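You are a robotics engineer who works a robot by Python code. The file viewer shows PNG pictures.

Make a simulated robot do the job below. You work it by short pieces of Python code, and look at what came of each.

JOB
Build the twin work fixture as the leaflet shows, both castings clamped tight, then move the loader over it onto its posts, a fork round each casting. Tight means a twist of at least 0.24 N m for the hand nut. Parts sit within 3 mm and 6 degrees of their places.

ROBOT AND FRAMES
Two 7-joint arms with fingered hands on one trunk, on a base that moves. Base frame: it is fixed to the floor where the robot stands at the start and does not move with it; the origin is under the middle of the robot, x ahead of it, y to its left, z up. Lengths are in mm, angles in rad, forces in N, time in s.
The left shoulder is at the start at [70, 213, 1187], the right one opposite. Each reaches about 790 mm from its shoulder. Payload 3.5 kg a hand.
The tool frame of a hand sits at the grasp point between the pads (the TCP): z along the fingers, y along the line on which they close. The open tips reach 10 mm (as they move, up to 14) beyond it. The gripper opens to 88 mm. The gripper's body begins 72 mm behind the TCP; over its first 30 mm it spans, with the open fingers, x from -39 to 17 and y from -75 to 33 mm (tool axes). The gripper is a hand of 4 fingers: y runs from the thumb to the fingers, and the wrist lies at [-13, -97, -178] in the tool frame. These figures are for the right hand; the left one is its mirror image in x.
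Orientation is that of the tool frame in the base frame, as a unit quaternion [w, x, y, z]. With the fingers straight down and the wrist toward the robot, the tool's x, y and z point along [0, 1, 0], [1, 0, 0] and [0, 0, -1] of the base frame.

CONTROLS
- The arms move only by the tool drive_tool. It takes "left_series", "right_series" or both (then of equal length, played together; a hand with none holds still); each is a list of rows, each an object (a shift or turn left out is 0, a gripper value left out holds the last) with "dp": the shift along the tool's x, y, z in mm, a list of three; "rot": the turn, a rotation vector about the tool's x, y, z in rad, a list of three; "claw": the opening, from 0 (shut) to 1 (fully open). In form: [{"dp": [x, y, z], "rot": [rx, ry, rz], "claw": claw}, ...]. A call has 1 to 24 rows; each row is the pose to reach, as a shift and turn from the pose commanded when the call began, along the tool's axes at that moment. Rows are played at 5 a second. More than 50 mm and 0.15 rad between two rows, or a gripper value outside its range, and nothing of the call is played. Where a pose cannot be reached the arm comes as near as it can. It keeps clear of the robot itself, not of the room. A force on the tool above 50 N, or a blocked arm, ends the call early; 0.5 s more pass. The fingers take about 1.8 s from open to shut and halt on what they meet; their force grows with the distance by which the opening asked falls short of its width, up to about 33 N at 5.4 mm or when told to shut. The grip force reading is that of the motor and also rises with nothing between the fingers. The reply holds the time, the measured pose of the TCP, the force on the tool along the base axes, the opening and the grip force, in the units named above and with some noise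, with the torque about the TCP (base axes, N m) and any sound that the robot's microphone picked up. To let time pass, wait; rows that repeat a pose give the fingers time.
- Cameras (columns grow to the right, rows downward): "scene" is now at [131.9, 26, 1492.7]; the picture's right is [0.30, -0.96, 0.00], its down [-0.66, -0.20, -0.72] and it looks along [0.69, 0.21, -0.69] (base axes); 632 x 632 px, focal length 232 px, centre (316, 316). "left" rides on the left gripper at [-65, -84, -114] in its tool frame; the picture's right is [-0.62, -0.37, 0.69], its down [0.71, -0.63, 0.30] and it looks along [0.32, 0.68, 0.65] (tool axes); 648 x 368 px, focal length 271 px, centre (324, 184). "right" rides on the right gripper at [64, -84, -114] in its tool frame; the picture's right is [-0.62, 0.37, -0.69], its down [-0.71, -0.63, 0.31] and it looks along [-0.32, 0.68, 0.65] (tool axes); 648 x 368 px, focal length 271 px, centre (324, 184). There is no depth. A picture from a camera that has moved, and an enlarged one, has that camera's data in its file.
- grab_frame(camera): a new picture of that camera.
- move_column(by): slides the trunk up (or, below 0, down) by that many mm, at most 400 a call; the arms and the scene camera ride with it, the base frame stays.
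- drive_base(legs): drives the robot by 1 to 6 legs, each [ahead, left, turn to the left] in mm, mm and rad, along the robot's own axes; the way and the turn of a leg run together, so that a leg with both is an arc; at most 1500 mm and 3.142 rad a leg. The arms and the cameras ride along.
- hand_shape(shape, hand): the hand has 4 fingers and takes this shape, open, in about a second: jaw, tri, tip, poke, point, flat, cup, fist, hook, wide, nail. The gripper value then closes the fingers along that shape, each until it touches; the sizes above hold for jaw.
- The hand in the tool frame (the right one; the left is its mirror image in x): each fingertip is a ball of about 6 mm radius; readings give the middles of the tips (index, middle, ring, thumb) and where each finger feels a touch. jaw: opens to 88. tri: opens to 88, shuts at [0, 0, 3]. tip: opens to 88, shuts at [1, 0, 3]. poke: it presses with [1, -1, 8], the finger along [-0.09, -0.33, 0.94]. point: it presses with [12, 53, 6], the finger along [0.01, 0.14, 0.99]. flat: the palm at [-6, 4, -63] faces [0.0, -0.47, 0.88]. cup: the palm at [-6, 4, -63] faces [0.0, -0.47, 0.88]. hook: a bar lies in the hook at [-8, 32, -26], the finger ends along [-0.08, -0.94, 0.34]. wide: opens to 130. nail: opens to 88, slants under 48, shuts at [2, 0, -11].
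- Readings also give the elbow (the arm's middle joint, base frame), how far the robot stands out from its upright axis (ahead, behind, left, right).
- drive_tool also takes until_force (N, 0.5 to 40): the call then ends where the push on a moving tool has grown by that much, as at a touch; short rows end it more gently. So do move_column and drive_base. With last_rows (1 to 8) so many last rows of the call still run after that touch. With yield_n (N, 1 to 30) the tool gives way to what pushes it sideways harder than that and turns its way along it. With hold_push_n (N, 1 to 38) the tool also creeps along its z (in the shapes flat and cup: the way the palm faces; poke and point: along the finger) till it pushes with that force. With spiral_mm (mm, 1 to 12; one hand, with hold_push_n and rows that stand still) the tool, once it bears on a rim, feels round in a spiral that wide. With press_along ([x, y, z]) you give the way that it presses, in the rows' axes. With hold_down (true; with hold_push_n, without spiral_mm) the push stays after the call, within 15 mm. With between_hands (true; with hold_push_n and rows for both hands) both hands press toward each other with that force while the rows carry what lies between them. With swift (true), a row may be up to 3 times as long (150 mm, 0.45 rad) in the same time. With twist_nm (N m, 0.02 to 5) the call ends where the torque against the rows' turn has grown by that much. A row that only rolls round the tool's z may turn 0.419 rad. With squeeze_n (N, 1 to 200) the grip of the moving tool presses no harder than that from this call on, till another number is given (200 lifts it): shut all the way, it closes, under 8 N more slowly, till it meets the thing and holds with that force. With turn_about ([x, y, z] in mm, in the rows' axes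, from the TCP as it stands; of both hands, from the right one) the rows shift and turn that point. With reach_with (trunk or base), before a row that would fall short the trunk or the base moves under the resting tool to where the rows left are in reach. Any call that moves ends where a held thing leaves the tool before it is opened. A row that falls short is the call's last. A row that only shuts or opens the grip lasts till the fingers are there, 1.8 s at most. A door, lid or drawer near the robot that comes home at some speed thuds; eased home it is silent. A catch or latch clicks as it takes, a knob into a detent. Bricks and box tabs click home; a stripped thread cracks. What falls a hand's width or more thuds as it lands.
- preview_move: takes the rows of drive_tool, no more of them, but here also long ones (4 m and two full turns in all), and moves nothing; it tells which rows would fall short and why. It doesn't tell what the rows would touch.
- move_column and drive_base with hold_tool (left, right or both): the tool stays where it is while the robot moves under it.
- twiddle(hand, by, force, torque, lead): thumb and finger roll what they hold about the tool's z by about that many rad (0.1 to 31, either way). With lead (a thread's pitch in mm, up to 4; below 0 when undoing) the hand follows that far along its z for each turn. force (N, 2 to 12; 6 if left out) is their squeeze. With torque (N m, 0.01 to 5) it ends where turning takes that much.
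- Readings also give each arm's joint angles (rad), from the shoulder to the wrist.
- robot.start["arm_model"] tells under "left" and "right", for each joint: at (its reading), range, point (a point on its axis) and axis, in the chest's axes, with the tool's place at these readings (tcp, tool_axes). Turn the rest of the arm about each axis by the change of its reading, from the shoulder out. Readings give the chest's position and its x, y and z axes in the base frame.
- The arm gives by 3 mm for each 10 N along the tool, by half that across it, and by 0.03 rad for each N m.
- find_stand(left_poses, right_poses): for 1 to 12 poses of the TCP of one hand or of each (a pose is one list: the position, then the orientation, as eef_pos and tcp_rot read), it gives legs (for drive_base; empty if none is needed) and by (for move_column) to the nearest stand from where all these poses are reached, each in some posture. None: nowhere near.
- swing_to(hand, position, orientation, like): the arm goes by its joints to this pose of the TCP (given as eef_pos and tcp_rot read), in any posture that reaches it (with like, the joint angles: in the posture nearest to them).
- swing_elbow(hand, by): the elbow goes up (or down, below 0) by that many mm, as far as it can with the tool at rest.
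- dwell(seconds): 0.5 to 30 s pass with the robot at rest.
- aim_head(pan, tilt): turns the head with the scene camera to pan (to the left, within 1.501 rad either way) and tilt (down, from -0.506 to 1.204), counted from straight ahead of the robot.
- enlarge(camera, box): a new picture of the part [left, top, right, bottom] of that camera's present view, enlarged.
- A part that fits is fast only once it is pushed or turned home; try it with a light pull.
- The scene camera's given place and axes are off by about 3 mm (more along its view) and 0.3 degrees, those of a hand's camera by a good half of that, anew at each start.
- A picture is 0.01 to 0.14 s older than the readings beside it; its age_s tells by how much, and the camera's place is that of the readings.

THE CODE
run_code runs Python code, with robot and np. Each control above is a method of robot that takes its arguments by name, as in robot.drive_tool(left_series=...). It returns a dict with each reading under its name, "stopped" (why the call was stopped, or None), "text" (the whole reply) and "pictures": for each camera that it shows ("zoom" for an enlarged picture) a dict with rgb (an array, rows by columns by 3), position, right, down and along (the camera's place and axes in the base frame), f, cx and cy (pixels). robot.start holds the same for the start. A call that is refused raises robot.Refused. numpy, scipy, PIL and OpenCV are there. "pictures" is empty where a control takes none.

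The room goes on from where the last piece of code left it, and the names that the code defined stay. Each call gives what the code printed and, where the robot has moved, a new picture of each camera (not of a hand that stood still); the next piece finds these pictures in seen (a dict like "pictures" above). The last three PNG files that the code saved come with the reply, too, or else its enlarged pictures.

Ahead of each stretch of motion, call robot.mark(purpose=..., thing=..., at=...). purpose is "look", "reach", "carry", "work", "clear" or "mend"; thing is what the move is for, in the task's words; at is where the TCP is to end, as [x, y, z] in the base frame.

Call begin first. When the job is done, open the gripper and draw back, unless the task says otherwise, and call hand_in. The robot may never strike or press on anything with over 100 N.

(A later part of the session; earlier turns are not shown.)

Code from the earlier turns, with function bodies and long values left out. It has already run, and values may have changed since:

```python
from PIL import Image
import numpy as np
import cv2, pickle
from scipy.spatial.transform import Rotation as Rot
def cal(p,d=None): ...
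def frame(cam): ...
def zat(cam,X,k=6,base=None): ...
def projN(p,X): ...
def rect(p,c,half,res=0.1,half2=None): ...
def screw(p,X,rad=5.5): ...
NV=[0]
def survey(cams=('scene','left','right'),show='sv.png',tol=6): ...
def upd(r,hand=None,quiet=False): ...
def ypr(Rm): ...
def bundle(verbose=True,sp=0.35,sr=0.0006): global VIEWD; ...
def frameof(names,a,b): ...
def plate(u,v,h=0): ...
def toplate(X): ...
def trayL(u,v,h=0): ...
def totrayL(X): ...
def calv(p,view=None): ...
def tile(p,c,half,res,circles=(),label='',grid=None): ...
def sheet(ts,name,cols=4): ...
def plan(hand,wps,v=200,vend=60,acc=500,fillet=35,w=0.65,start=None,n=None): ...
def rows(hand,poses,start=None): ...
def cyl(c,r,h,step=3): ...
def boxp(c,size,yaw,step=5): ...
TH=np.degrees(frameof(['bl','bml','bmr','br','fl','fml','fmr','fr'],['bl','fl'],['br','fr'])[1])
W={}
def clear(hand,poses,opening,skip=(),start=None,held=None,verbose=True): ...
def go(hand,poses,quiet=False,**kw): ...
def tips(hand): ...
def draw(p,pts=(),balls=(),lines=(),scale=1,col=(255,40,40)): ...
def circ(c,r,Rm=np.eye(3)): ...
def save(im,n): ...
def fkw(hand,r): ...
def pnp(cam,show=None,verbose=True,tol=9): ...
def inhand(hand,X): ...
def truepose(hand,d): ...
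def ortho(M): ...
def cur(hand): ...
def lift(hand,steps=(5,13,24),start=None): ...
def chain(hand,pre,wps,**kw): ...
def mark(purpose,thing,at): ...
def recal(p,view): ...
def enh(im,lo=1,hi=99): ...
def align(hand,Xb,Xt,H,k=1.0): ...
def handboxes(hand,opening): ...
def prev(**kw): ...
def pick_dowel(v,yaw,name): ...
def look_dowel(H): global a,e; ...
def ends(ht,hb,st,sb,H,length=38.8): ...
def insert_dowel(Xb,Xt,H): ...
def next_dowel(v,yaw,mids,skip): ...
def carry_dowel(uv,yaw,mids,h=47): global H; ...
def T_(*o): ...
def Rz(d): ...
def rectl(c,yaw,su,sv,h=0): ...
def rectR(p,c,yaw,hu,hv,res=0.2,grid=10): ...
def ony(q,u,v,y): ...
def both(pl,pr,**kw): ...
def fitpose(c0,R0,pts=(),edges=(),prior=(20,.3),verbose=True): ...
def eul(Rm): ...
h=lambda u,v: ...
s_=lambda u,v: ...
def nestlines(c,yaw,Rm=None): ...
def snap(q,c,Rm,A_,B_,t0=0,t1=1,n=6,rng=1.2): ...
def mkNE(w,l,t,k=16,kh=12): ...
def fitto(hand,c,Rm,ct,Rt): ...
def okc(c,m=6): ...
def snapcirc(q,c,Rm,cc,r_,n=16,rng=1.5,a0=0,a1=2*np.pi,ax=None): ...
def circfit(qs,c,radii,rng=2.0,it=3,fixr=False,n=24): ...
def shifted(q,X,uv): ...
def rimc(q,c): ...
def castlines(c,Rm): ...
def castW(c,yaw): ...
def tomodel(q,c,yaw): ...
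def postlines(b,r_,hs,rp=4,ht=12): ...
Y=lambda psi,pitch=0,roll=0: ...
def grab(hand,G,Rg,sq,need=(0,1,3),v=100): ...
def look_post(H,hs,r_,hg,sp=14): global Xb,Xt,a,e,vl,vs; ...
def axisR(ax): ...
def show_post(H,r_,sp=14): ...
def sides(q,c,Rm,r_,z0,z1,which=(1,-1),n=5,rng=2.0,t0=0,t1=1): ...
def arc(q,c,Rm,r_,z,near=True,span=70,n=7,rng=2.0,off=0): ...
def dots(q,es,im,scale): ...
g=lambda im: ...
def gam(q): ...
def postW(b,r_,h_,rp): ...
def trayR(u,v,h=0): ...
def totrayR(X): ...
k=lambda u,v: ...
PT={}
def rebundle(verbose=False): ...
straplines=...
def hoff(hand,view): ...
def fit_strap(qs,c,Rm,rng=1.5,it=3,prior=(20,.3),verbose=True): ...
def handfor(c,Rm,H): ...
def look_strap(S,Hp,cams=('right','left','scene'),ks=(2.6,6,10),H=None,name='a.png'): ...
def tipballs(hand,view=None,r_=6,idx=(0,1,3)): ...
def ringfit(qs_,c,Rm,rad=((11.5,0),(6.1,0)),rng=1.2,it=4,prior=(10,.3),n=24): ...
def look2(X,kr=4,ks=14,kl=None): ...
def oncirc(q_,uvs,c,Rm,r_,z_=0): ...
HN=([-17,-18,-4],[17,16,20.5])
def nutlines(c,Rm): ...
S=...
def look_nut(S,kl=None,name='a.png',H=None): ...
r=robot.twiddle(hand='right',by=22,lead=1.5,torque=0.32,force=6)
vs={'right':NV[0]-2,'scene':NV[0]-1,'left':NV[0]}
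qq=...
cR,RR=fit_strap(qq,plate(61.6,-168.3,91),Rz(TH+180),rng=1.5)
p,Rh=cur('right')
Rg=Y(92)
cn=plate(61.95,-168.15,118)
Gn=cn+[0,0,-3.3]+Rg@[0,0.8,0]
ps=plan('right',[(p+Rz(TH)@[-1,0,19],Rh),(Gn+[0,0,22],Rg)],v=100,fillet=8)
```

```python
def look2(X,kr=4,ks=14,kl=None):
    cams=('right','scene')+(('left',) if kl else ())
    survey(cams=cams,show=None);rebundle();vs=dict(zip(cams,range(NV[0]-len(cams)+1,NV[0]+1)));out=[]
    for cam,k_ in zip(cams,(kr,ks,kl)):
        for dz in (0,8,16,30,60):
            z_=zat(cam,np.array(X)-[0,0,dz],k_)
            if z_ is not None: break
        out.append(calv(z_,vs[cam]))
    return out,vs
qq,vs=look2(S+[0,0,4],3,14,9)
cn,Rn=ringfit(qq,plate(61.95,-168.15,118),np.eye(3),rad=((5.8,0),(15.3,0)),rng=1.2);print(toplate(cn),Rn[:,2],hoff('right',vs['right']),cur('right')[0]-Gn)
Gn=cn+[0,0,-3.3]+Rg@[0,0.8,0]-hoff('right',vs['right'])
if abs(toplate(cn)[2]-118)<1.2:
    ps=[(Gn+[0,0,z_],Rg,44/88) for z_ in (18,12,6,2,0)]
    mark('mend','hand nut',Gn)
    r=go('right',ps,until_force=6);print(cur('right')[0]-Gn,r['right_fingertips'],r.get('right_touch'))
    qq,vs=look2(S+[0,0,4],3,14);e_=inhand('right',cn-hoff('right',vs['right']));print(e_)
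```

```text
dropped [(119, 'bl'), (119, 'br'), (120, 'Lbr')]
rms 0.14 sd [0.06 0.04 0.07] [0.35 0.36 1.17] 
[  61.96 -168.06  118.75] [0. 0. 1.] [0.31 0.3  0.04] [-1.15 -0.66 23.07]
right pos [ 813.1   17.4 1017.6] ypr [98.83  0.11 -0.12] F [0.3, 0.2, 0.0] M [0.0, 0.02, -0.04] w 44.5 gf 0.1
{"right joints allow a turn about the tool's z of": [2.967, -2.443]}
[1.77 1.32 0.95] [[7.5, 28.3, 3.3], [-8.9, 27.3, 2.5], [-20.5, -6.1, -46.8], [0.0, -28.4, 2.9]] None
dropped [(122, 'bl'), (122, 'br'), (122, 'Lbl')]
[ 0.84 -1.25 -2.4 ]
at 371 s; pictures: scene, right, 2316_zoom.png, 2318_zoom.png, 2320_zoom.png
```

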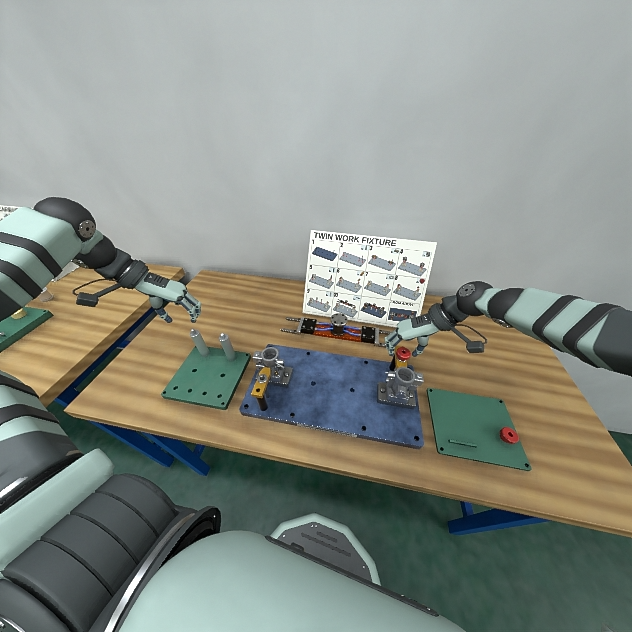

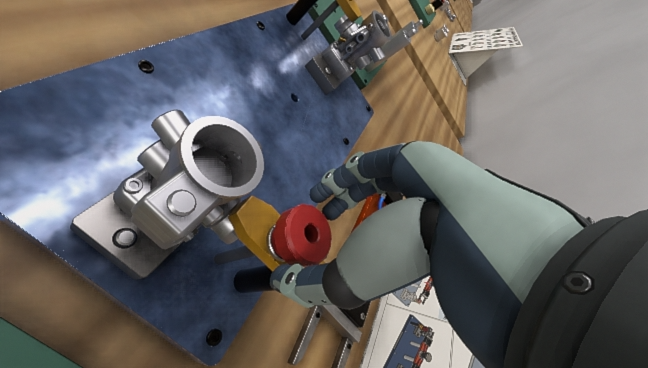

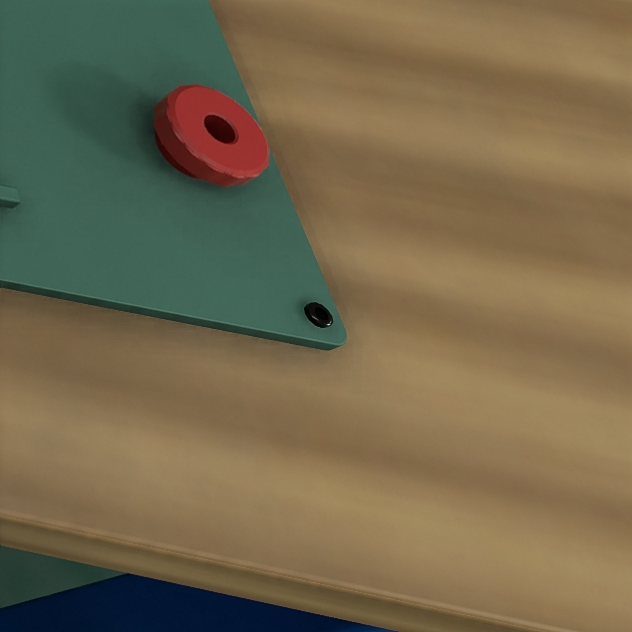

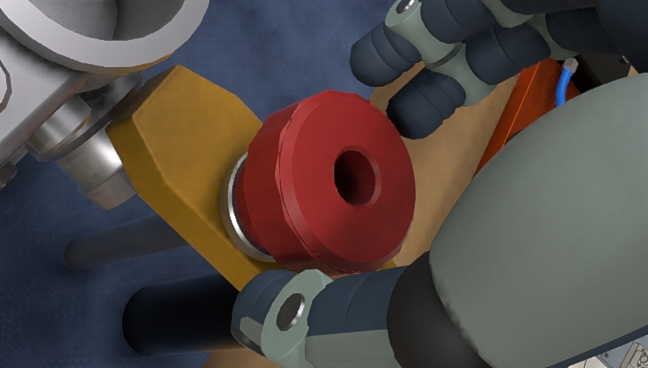

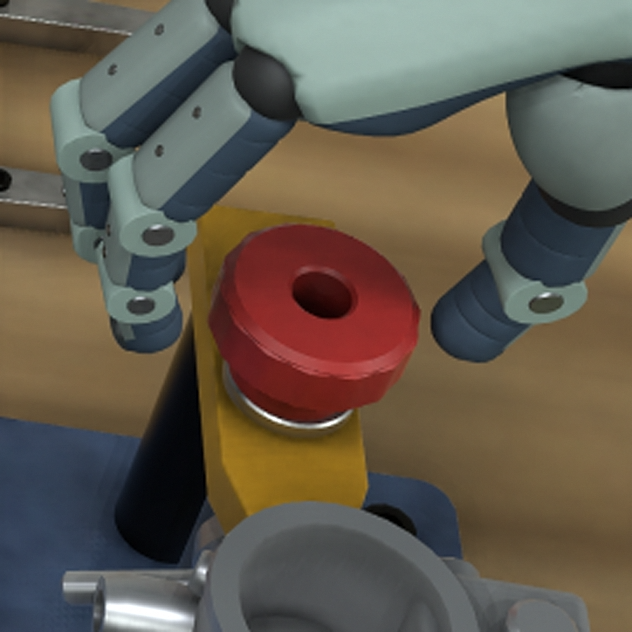

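```python
p,Rh=cur('right');p2=p+Rh@[0.8,-0.3,1.2]
r=go('right',[(p2,Rh,None),(p2,Rh,0.0),(p2,Rh,0.0)],squeeze_n=22);print(r['right_fingertips'],r.get('right_touch'))
def turnrows(axis_in_tool,angs,lead=1.5):
    out=[]
    for a_ in angs:
        Rr=Rot.from_rotvec([0,0,a_]).as_matrix();c_=np.array([axis_in_tool[0],axis_in_tool[1],0.])
        out.append({'dp':[float(x) for x in c_-Rr@c_+[0,0,lead*a_/2/np.pi]],'rot':[0,0,float(a_)]})
    return out
qq,vs=look2(S+[0,0,4],3,14);e_=inhand('right',cn-hoff('right',vs['right']));print(e_)
p,Rh=cur('right')
cl=clear('right',[(p,Y(92-a_),None) for a_ in (20,40,60,80,100)],30,skip=('studR','sR'))
print(robot.preview_move(right_series=turnrows(e_,np.arange(1,21)*0.07))['text'][-300:])
save(qq[0]['rgb'],'a.png')
```

```text
right pos [ 813.2   17.4 1015.2] ypr [98.83  0.11 -0.12] F [0.6, 0.5, -0.8] M [-0.01, 0.01, 0.04] w 22.9 gf 15.8
{'left_mean force': [0.06, 0.12, 0.04], 'right_mean force': [0.81, 0.22, 0.34], 'right_touch': [[7.0, 14.3, 2.9], [-7.0, 15.4, 2.5], None, [-0.1, -16.5, 2.6]], "right joints allow a turn about the tool's z of": [2.967, -2.443]}
[[7.8, 19.0, 3.1], [-7.3, 17.8, 2.8], [-21.0, -5.7, -50.7], [-0.6, -19.9, 3.1]] [[7.0, 14.3, 2.9], [-7.0, 15.4, 2.5], None, [-0.1, -16.5, 2.6]]
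dropped [(124, 'bl'), (124, 'br'), (124, 'Lbl')]
[ 0.93 -0.25 -4.06]
clearance (mm,row,box) {'castR': (9.7, 4, 0), 'hR': (12.6, 5, 0)}
every row is in reach
right fingertips at the last pose, as now bent (base frame): [[828.0, 29.0, 1012.0], [832.0, 14.0, 1012.0], [813.0, -6.0, 1066.0], [793.0, 8.0, 1012.0]]
at 373 s; pictures: scene, right, a.png
```

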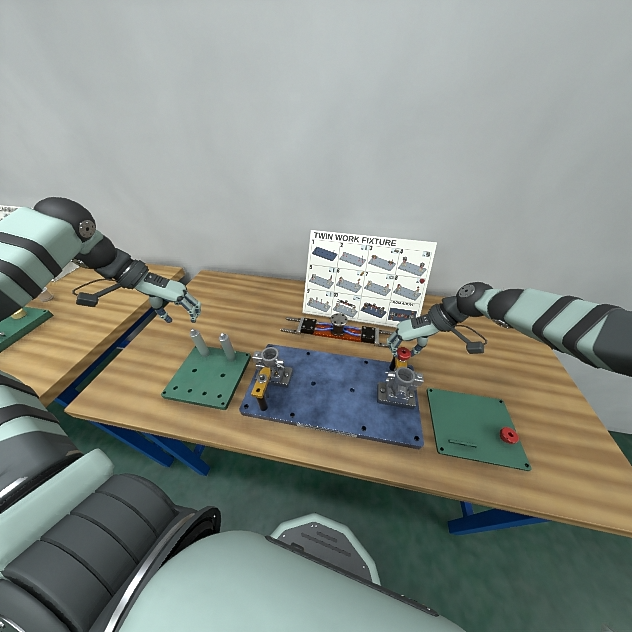

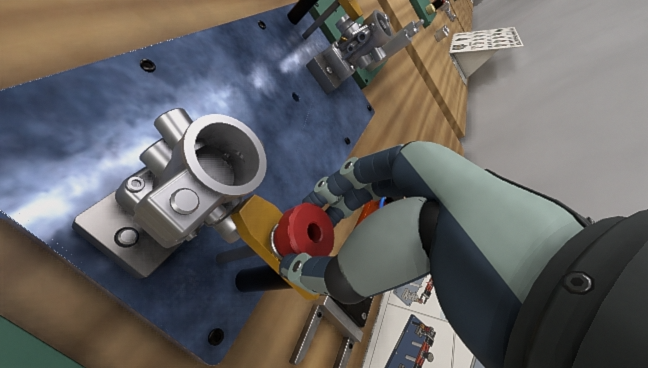

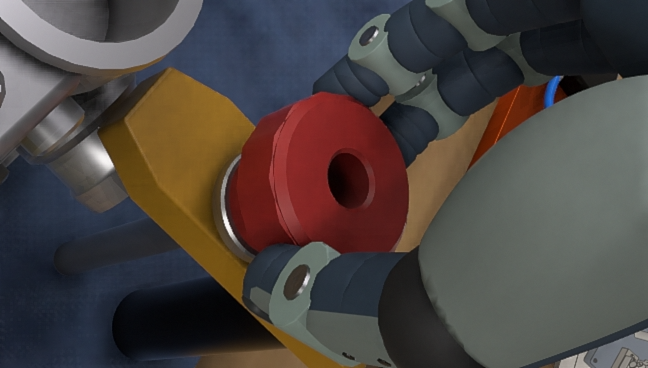

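```python
mark('work','hand nut',cur('right')[0])
r=upd(robot.drive_tool(right_series=turnrows([0.5,-0.4],np.arange(1,21)*0.07),twist_nm=0.33),'right');print(r['right_fingertips'],r.get('right_touch'))
qq,vs=look2(S+[0,0,4],3,14,9)
cn,Rn=ringfit(qq,cn,np.eye(3),rad=((5.8,0),(15.3,0)),rng=1.0);print(toplate(cn),Rn[:,2])
sheet([draw(q_,lines=nutlines(cn,Rn),scale=1.) for q_ in (qq[0],qq[2],qq[1])],'a.png',3)
```

```text
right pos [ 812.    16.4 1015.8] ypr [69.96  0.02 -0.11] F [-0.8, 1.1, 1.1] M [0.03, -0.01, 0.34] w 21.8 gf 22.1
STOPPED: stopped in row 9 (right hand): the torque grew by the amount asked; the commanded pose is now the measured one
{'right_touch': [[6.6, 15.5, 3.0], [-6.1, 14.8, 3.3], None, [1.7, -16.6, 2.9]], "right joints allow a turn about the tool's z of": [2.269, -2.967], 'stopped in row 9 (right hand)': 'the torque grew by the amount asked; the commanded pose is now the measured one'}
[[7.9, 17.1, 2.8], [-7.3, 17.8, 2.8], [-20.9, -3.9, -54.4], [0.8, -20.1, 3.2]] [[6.6, 15.5, 3.0], [-6.1, 14.8, 3.3], None, [1.7, -16.6, 2.9]]
dropped [(126, 'br'), (127, 'Lbr')]
rms 0.14 sd [0.07 0.04 0.07] [0.32 0.36 1.21] 
[  62.09 -168.04  118.7 ] [0. 0. 1.]
at 377 s; pictures: scene, right, a.png
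```

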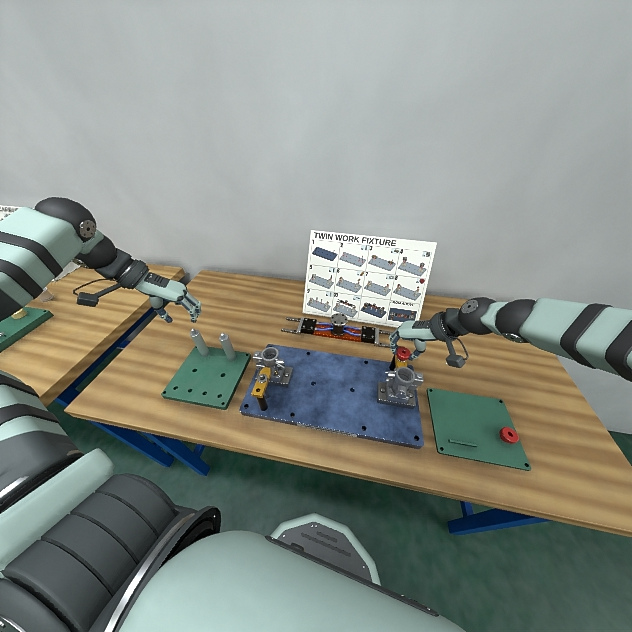

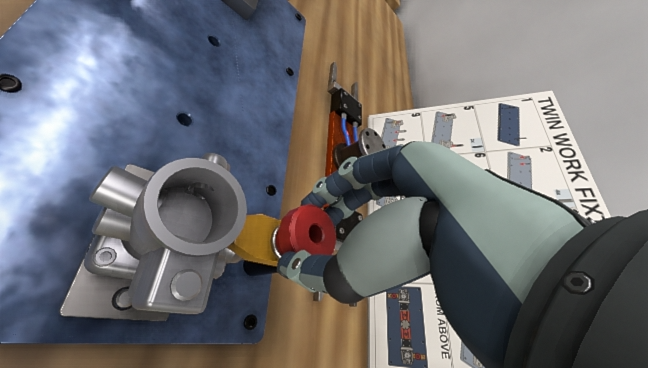

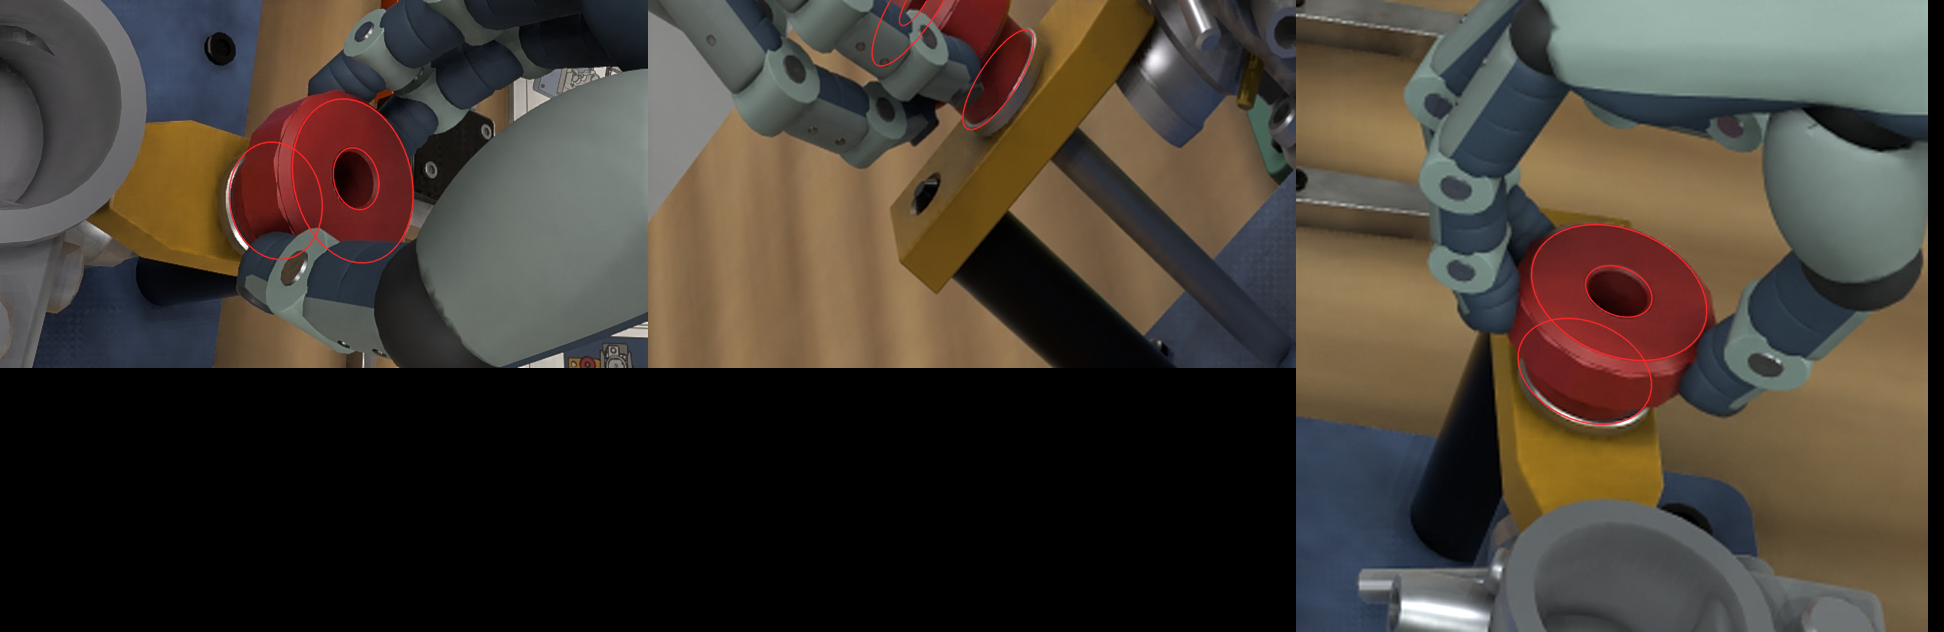

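```python
z1=robot.enlarge(camera='right',box=[340,270,520,368])['pictures']['zoom']
z2=robot.enlarge(camera='right',box=[260,55,480,180])['pictures']['zoom'];z2['cam']='right';QL1=calv(z2,vs['right'])
z3=robot.enlarge(camera='scene',box=[296,282,366,352])['pictures']['zoom'];z3['cam']='scene';QL2=calv(z3,vs['scene'])
z4=robot.enlarge(camera='scene',box=[330,275,400,345])['pictures']['zoom']
sheet([cv2.resize(z['rgb'],None,fx=1.5,fy=1.5,interpolation=cv2.INTER_CUBIC) for z in (z1,z2,z3,z4)],'a.png',2)
Image.fromarray(cv2.resize(frame('left')['rgb'],None,fx=2,fy=2,interpolation=cv2.INTER_CUBIC)).save('l.png')
```

```text
at 377 s; pictures: a.png, l.png
```

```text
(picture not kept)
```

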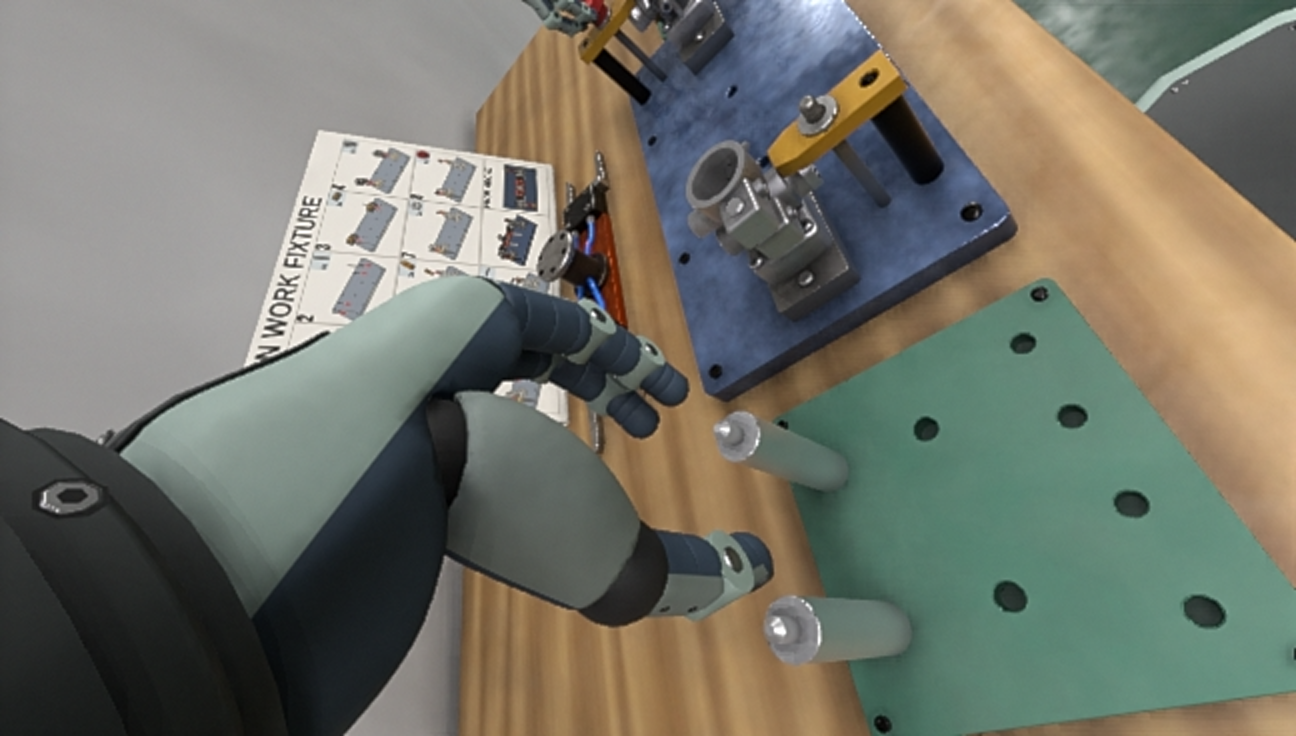

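```python
W['nR']=np.vstack([circ(plate(62,-168,h_),r_) for h_ in (106,112,118.7) for r_ in (8,17.3)])
p,Rh=cur('right');Rg=Y(85);up=plate(52,-200,152)
ps=[(p,Rh,42/88)]+plan('right',[(p+[0,0,24],Rh),(up,Y(72))],v=160,fillet=12)
cl=clear('right',ps,42,skip=('studR','sR','nR'));cl2=clear('right',[(up,Y(72),None)],88,start=(up,Y(72)))
if okc(cl,3) and okc(cl2,8) and prev(right=ps):
    mark('clear','hand nut',up)
    r=go('right',ps)
    Gn=PT['n2']+[0,0,-3]
    mark('reach','hand nut',Gn)
    r=upd(robot.hand_shape(shape='tip',hand='right'),'right')
    qq,vs=look2(S+[0,0,4],3,14,9)
    cn,Rn=ringfit(qq,cn,np.eye(3),rad=((5.8,0),(15.3,0)),rng=1.0);print(toplate(cn),Rn[:,2])
    qs=calv(zat('scene',PT['n2'],14),vs['scene']);X=np.r_[PT['n2'][:2],912.1]
    c_,R_=ringfit([qs],X,np.eye(3),rad=((5.8,0),(15.3,0)),prior=((5,5,.05),.001),rng=1.5);print(c_-X)
    if np.linalg.norm(c_-X)<3:
        PT['n2']=c_;Gn=c_+[0,0,-3]
        wps=[(plate(-25,-340,135),Y(82),46/88),(Gn+[0,0,70],Rg),(Gn+[0,0,22],Rg)]
        ps=plan('right',wps,v=220,fillet=50);cl=clear('right',ps,88)
        if okc(cl,5) and prev(right=ps):
            r=go('right',ps);print(cur('right')[0]-Gn)
            qq,vs=look2(c_+[0,0,5],2.6,10)
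            cn,Rn=ringfit(qq,c_,np.eye(3),rad=((5.8,0),(15.3,0)),prior=((5,5,1),.001),rng=.9);print(cn-c_,inhand('right',cn-hoff('right',vs['right'])))
            sheet([draw(q_,lines=[circ(cn,5.8),circ(cn,15.3)],balls=tipballs('right',vs['right'],idx=(0,3)),scale=1.) for q_ in qq],'a.png',2)
```

```text
clearance (mm,row,box) {'castR': (19.4, 1, 0), 'hR': (14.4, 1, 0)}
clearance (mm,row,box) {'nR': (24.3, 1, 0)}
preview: every row is in reach
right pos [ 803.3  -16.7 1053.3] ypr [78.29 -0.01  0.11] F [0.6, -0.2, -0.3] M [-0.03, -0.02, 0.01] w 42.8 gf 0.0
{"right joints allow a turn about the tool's z of": [2.618, -2.967]}
right pos [ 803.1  -16.5 1053.2] ypr [78.29  0.1   0.13] F [0.1, 0.8, -0.6] M [0.02, 0.01, 0.03] w 75.4 gf 0.2
dropped [(129, 'br'), (130, 'Lbr')]
rms 0.13 sd [0.05 0.04 0.05] [0.28 0.33 1.15] 
[  62.05 -168.23  118.59] [0. 0. 1.]
rms 0.17 sd [0.07 0.07 0.05] [0.06 0.06 0.06] 
[0.33 0.41 0.02]
clearance (mm,row,box) {'n2': (11.0, 10, 0), 'nR': (20.2, 2, 0)}
preview: every row is in reach
right pos [ 730.7 -259.4  928.2] ypr [91.6   0.11 -0.12] F [-0.1, 0.2, 0.0] M [0.02, 0.04, 0.02] w 45.6 gf 0.1
{"right joints allow a turn about the tool's z of": [5.411, -2.094]}
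[-0.45 -0.68 19.77]
dropped [(131, 'bl'), (131, 'bmr'), (131, 'Lbr'), (132, 'br'), (132, 'Lbl')]
rms 0.15 sd [0.05 0.04 0.06] [0.06 0.06 0.06] 
[ 0.1  -0.29 -0.35] [-0.6   0.57 16.81]
at 406 s; pictures: scene, right, a.png
```

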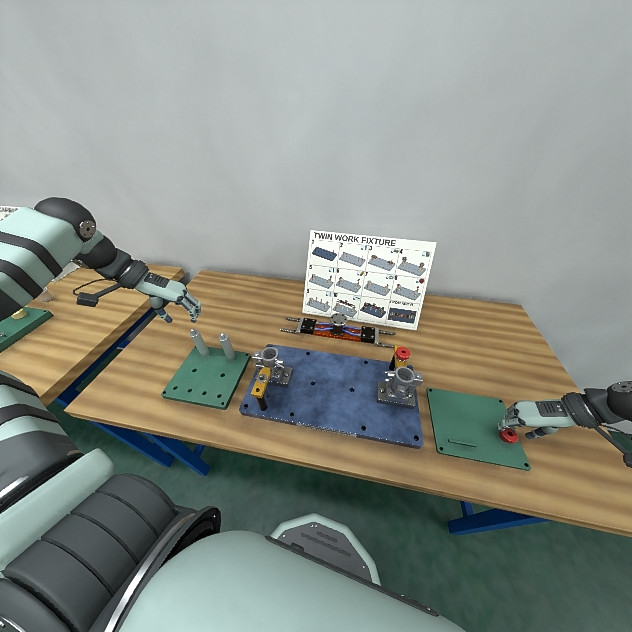

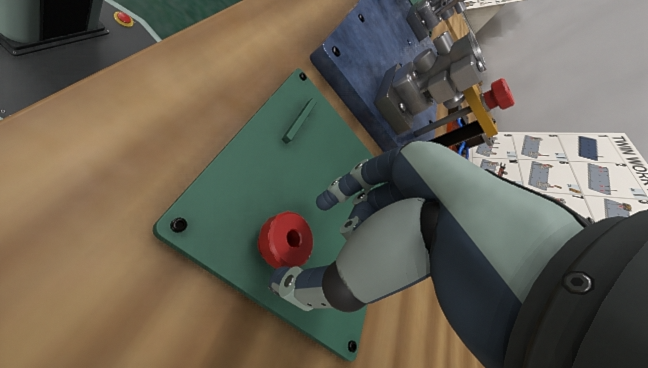

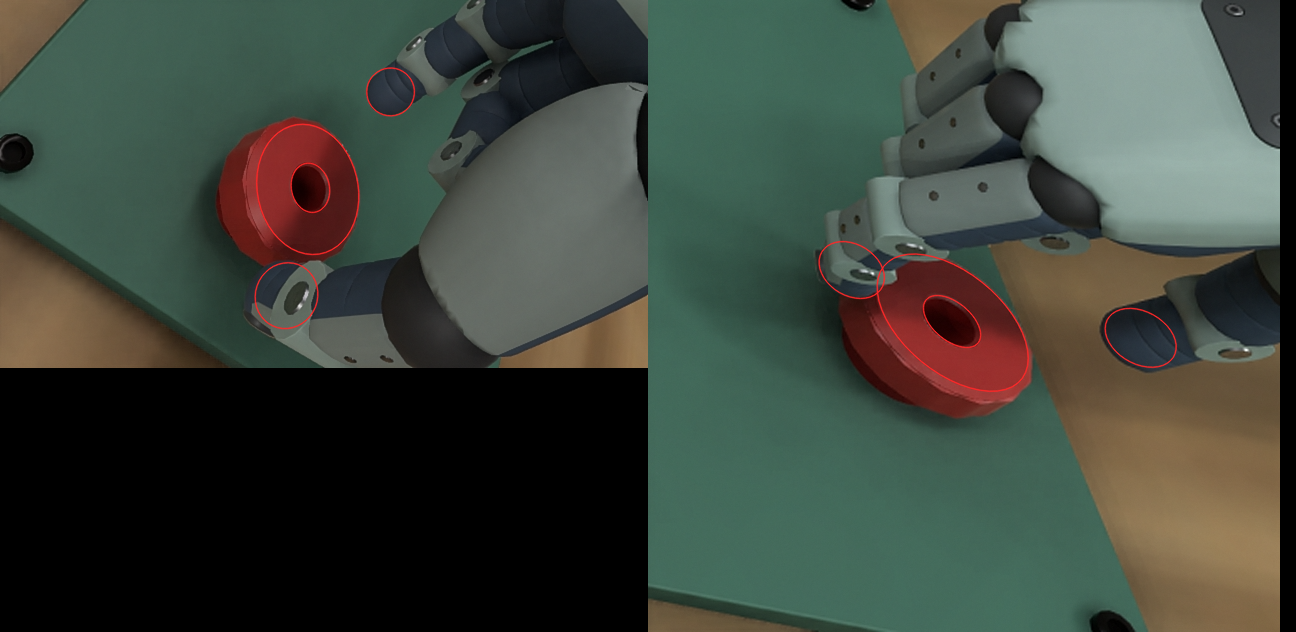

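```python
PT['n2']=cn
Gn=cn+[0,0,-3]+Rg@[0,0.8,0]-hoff('right',vs['right'])
ps=plan('right',[(Gn+[0,0,10],Rg),(Gn,Rg)],v=60,fillet=5)
mark('reach','hand nut',Gn)
r=go('right',ps);print(cur('right')[0]-Gn,r.get('right_touch'))
qq,vs=look2(cn,2.6,10);e_=inhand('right',cn-hoff('right',vs['right']));print(e_)
if abs(e_[0])<1.3 and abs(e_[2]+3)<1.8:
    p,Rh=cur('right')
    r=go('right',[(p,Rh,0.0),(p,Rh,0.0)],squeeze_n=8);print(r['right_fingertips'],r.get('right_touch'))
    qq,vs=look2(cn,3,12)
    cn,Rn=ringfit(qq,cn,np.eye(3),rad=((5.8,0),(15.3,0)),rng=1.5)
    p,Rh=cur('right');NH=(Rh.T@(cn-p-hoff('right',vs['right'])),Rh.T@Rn);print(NH[0],NH[1][:,2])
    RT=Y(92);pT=plate(-63,168,139)-RT@NH[0]
    wps=[(p+[0,0,60],Rh),(plate(-90,-260,165),Y(86)),(plate(-72,80,175),RT),(pT+[0,0,24],RT),(pT,RT)]
    ps=plan('right',wps,v=220,fillet=55);print(len(ps))
    cl=clear('right',ps,30,skip=('n2',),held=HN)
    print(prev(right=ps+[(pT-[0,0,20],Y(a_),None) for a_ in (92,82,72,62,52)]))
```

```text
right pos [ 729.1 -257.5  909.2] ypr [92.06 -0.11  0.46] F [0.4, 0.2, -1.3] M [0.06, 0.0, -0.01] w 45.6 gf 0.1
{"right joints allow a turn about the tool's z of": [5.934, -2.094]}
[-0.63 -0.55  0.78] None
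dropped [(133, 'bmr'), (134, 'br'), (134, 'Lbl')]
[-0.25 -0.91 -2.21]
right pos [ 729.2 -257.5  908.9] ypr [92.06  0.    0.23] F [-0.1, -0.8, 0.2] M [0.01, 0.0, -0.02] w 28.2 gf 7.9
{'left_mean force': [-0.1, 0.01, -0.06], 'right_mean force': [-0.04, -0.01, 0.02], 'right_touch': [[0.1, 16.4, 2.7], None, None, [-0.1, -17.3, 1.4]], "right joints allow a turn about the tool's z of": [5.934, -2.094]}
[[-0.1, 18.9, 3.4], [-7.0, -3.5, -46.1], [-20.3, -5.6, -50.5], [-0.1, -21.4, 1.7]] [[0.1, 16.4, 2.7], None, None, [-0.1, -17.3, 1.4]]
dropped [(135, 'bmr'), (136, 'br'), (136, 'Lbl')]
rms 0.18 sd [0.06 0.04 0.07] [0.36 0.57 2.43] 
[-0.68 -1.27 -2.59] [-0.01 -0.01 -1.  ]
19
clearance (mm,row,box) {'studL': (11.4, 19, 5), 'castL': (24.8, 19, 5), 'hL': (23.1, 19, 5)}
preview: every row is in reach
True
at 408 s; pictures: scene, right, 2567_zoom.png, 2569_zoom.png, 2571_zoom.png
```

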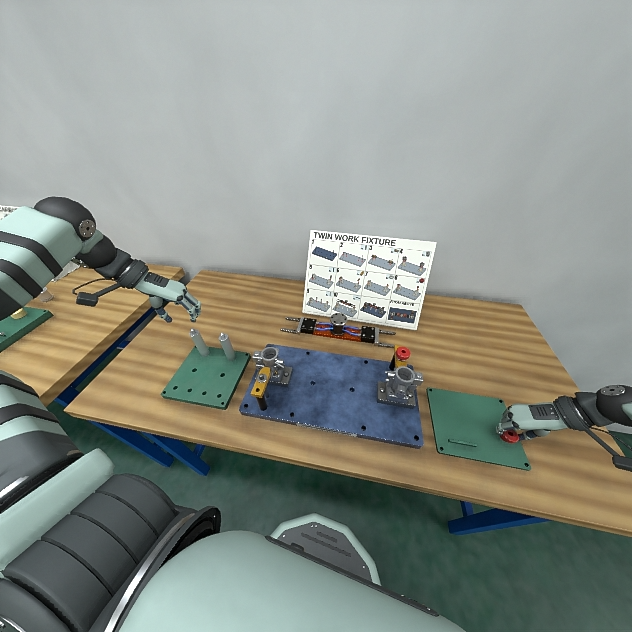

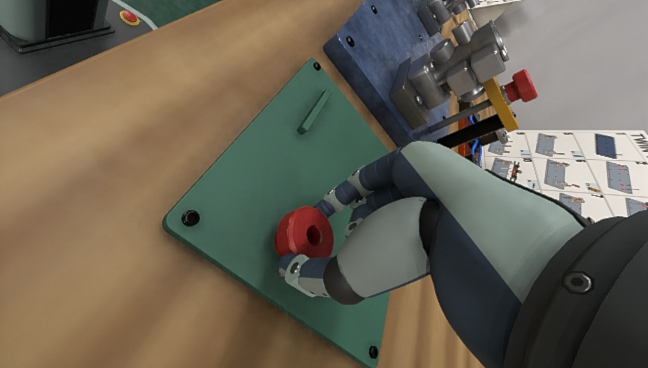

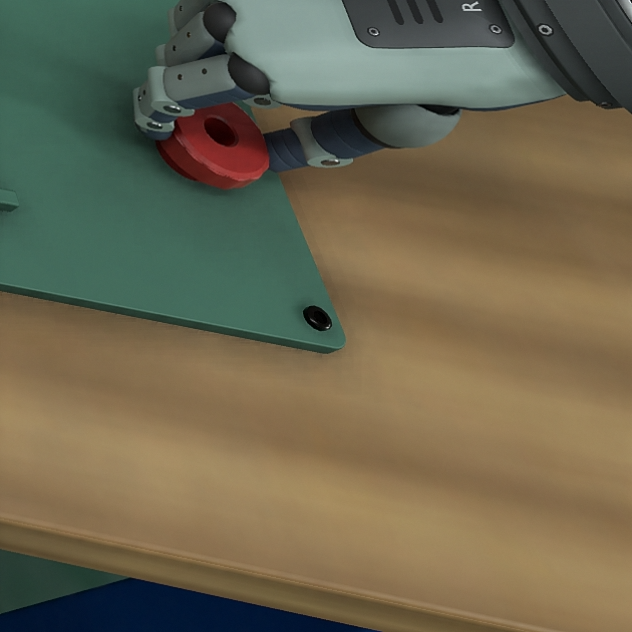

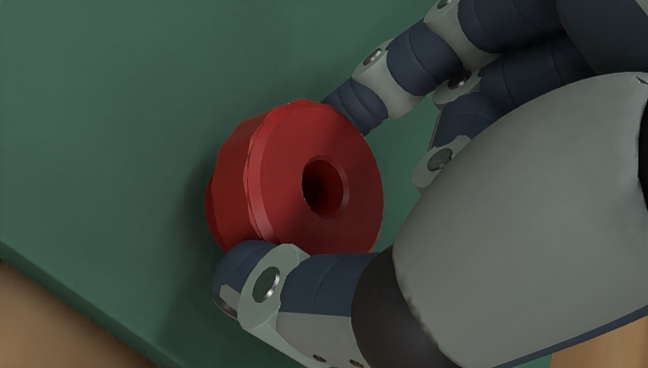

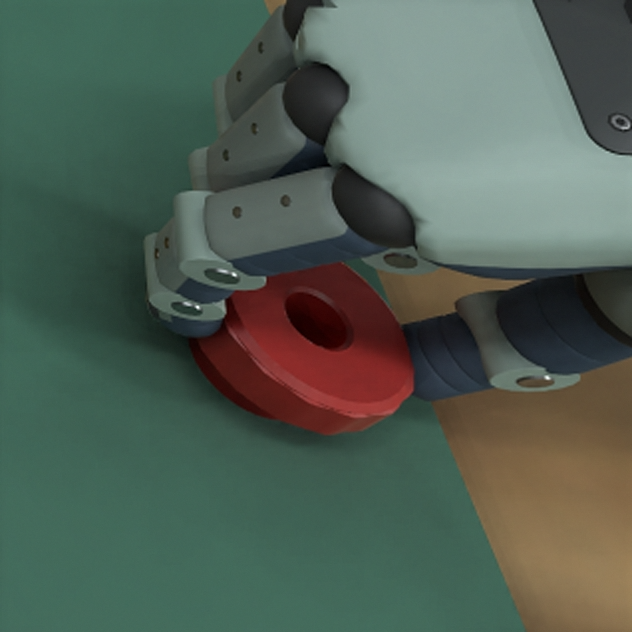

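```python
mark('carry','hand nut',pT-[0,0,14])
r=go('right',ps);print(cur('right')[0]-pT,r['right_fingertips'],r.get('right_touch'));W.pop('n2',None)
S=plate(-62,168,106);qq,vs=look2(S+[0,0,17],3,14,6)
p,Rh=cur('right');p=p+hoff('right',vs['right']);print('from grip',toplate(p+Rh@NH[0]))
cn,Rn=ringfit(qq,p+Rh@NH[0],Rh@NH[1],rad=((5.8,0),(15.3,0)));print(toplate(cn),Rz(-TH)@Rn[:,2],toplate(cn-24*Rn[:,2]))
sheet([draw(q_,lines=nutlines(cn,Rn)+[circ(S,5),circ(S-[0,0,12],11.5)],scale=1.3) for q_ in (qq[0],qq[2],qq[1])],'a.png',2)
```

```text
right pos [ 649.9  338.9 1037.3] ypr [98.26 -0.14 -0.33] F [-0.7, 0.1, -0.5] M [0.02, 0.05, -0.03] w 27.2 gf 8.1
{'right_touch': [[0.0, 16.3, 2.9], None, None, [-0.5, -18.0, 2.1]], "right joints allow a turn about the tool's z of": [0.698, -0.349]}
[3.58 3.45 1.07] [[-0.1, 18.9, 3.4], [-6.9, -1.7, -48.6], [-20.6, -4.2, -55.6], [-1.3, -21.5, 3.0]] [[0.0, 16.3, 2.9], None, None, [-0.5, -18.0, 2.1]]
dropped [(137, 'fl'), (138, 'br'), (138, 'Rbr'), (139, 'Lbr')]
from grip [-60.42 170.43 139.18]
rms 0.22 sd [0.05 0.05 0.05] [ 0.9   0.78 16.42] 
[-59.68 170.31 139.16] [ 0.05 -0.05  1.  ] [-60.78 171.57 115.22]
at 414 s; pictures: scene, right, a.png
```

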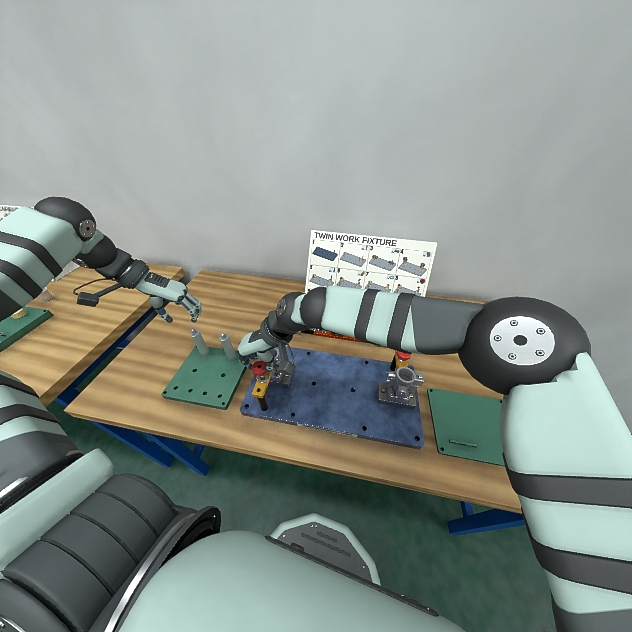

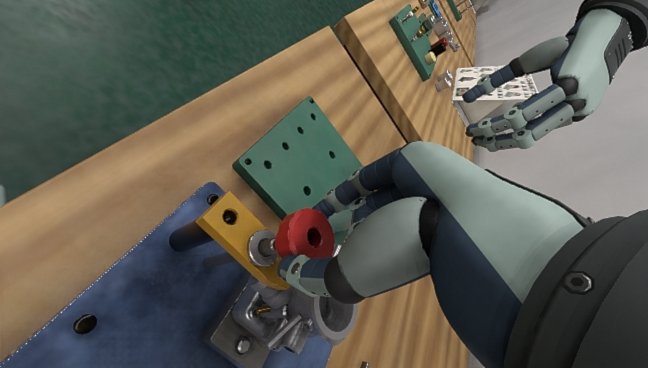

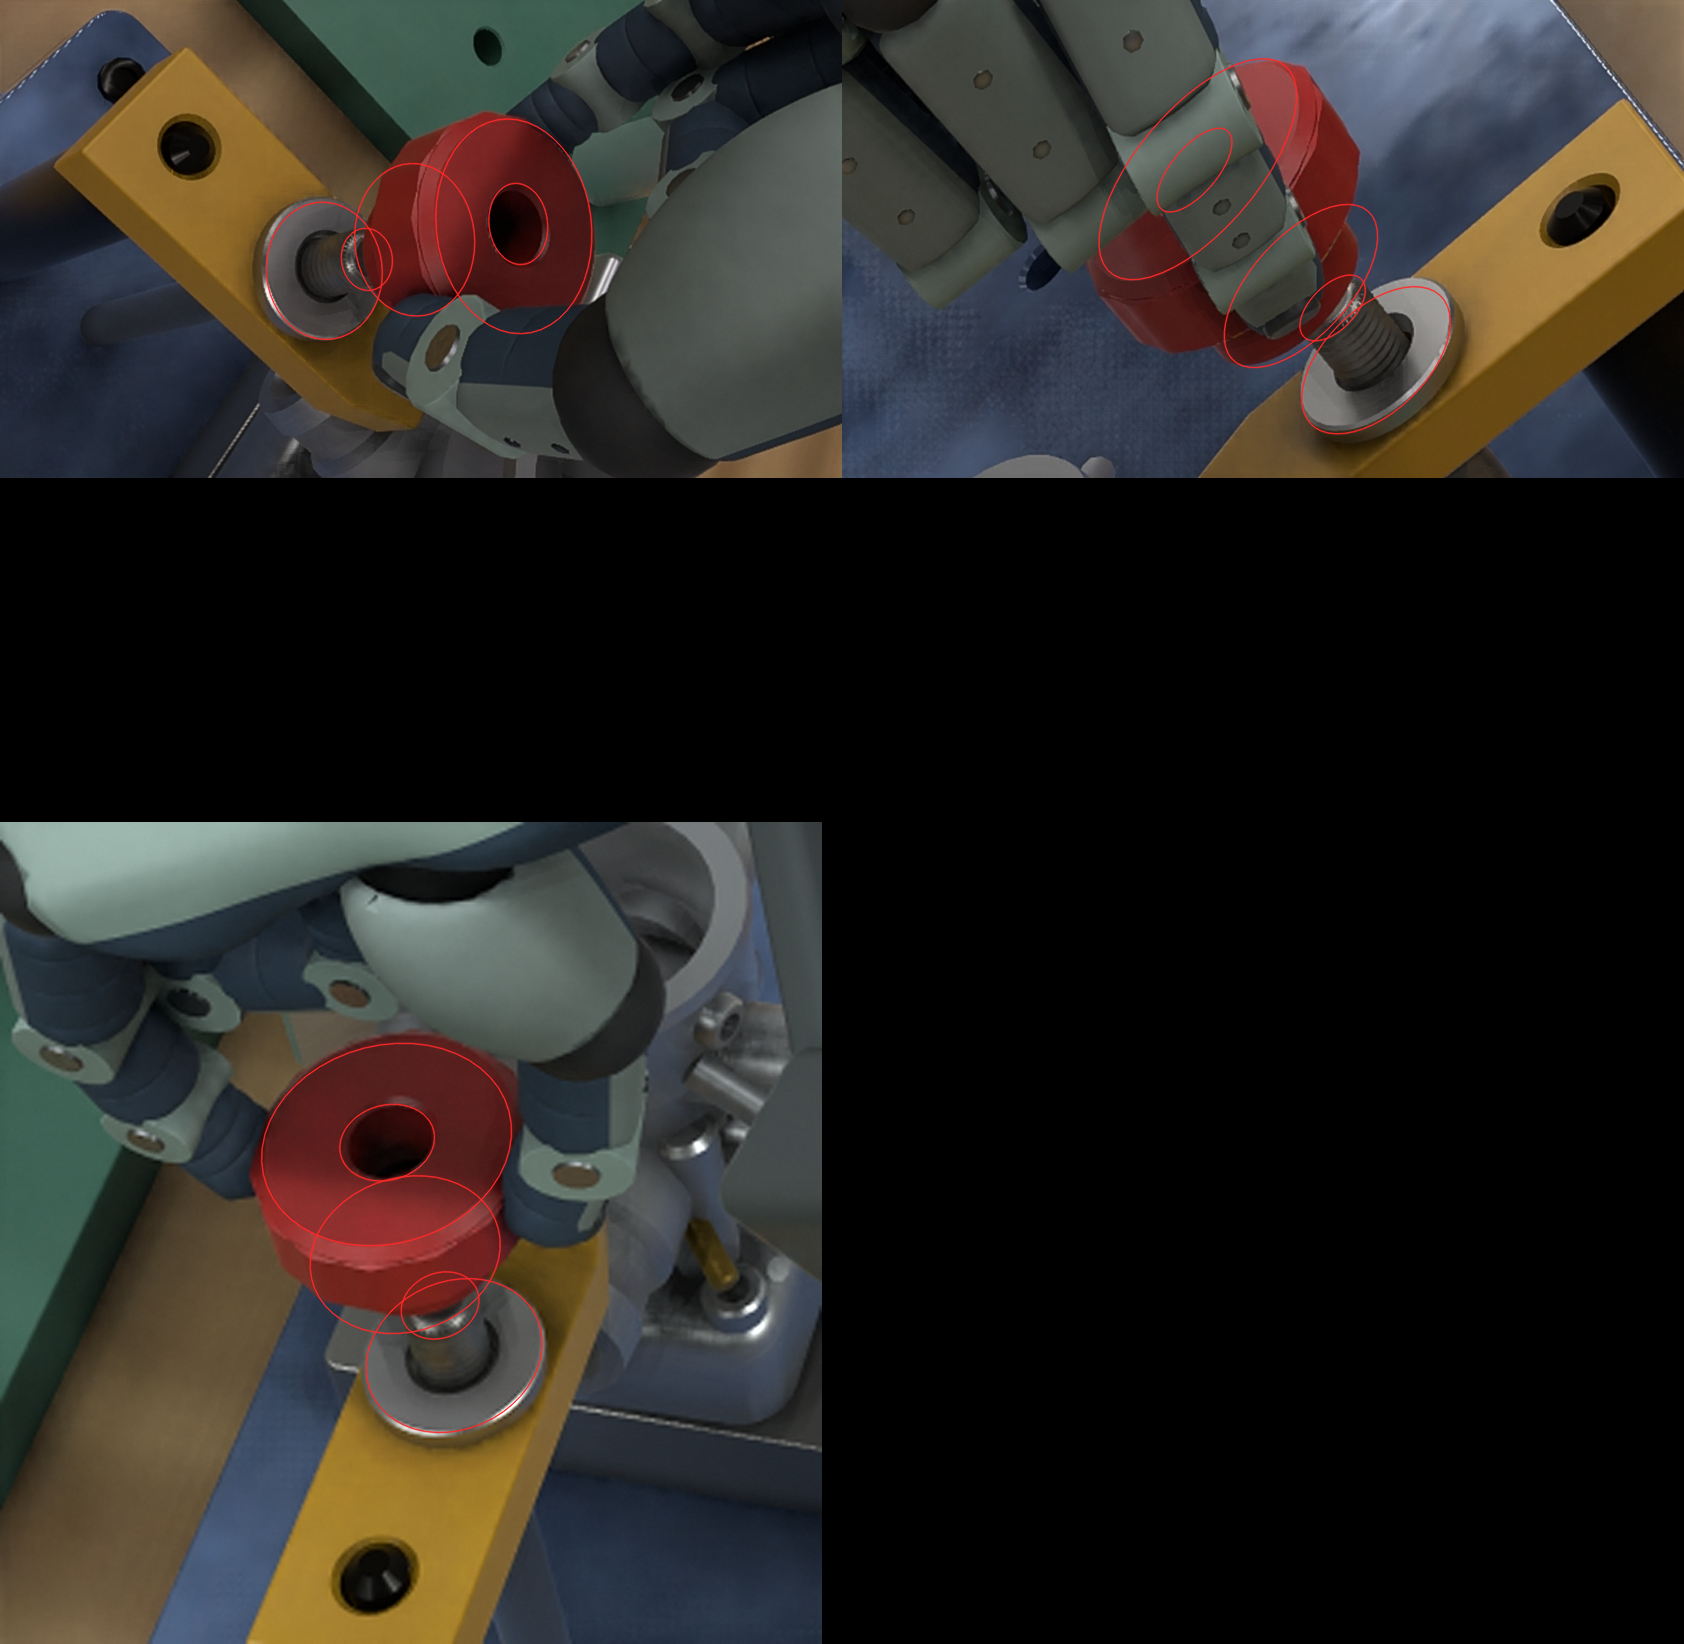

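```python
def nutlines(c,Rm): return [circ(c,5.8,Rm),circ(c,15.3,Rm),circ(c+Rm@[0,0,-23.5],11,Rm)]
c_,R_=p+Rh@NH[0],np.eye(3)
uvl=[((x-842)/1.3,y/1.3) for x,y in [(1356,238),(1356,258),(1222,354),(1245,362),(1275,358)]]
for it in range(4):
    E=[e for q_ in qq[:2] for r_ in (15.3,5.8) for e in snapcirc(q_,c_,R_,[0,0,0],r_,24,1.0 if it<2 else .6)]+oncirc(qq[2],uvl,c_,R_,11,-23.5)+oncirc(qq[0],[(367/1.3,240/1.3),(370/1.3,262/1.3)],c_,R_,11,-23.5)
    c_,R_=fitpose(c_,R_,edges=E,prior=(10,.05),verbose=it==3)
cn,Rn=c_,R_;print(toplate(cn),Rz(-TH)@Rn[:,2],toplate(cn-24*Rn[:,2]))
sheet([draw(q_,lines=nutlines(cn,Rn)+[circ(S,5),circ(S-[0,0,8],5)],scale=1.3) for q_ in (qq[0],qq[2],qq[1])],'a.png',2)
```

```text
rms 0.28 sd [0.05 0.06 0.07] [0.31 0.22 2.85] 
[-59.39 170.17 139.39] [-0.02 -0.03  1.  ] [-58.94 170.89 115.41]
at 414 s; pictures: a.png
```

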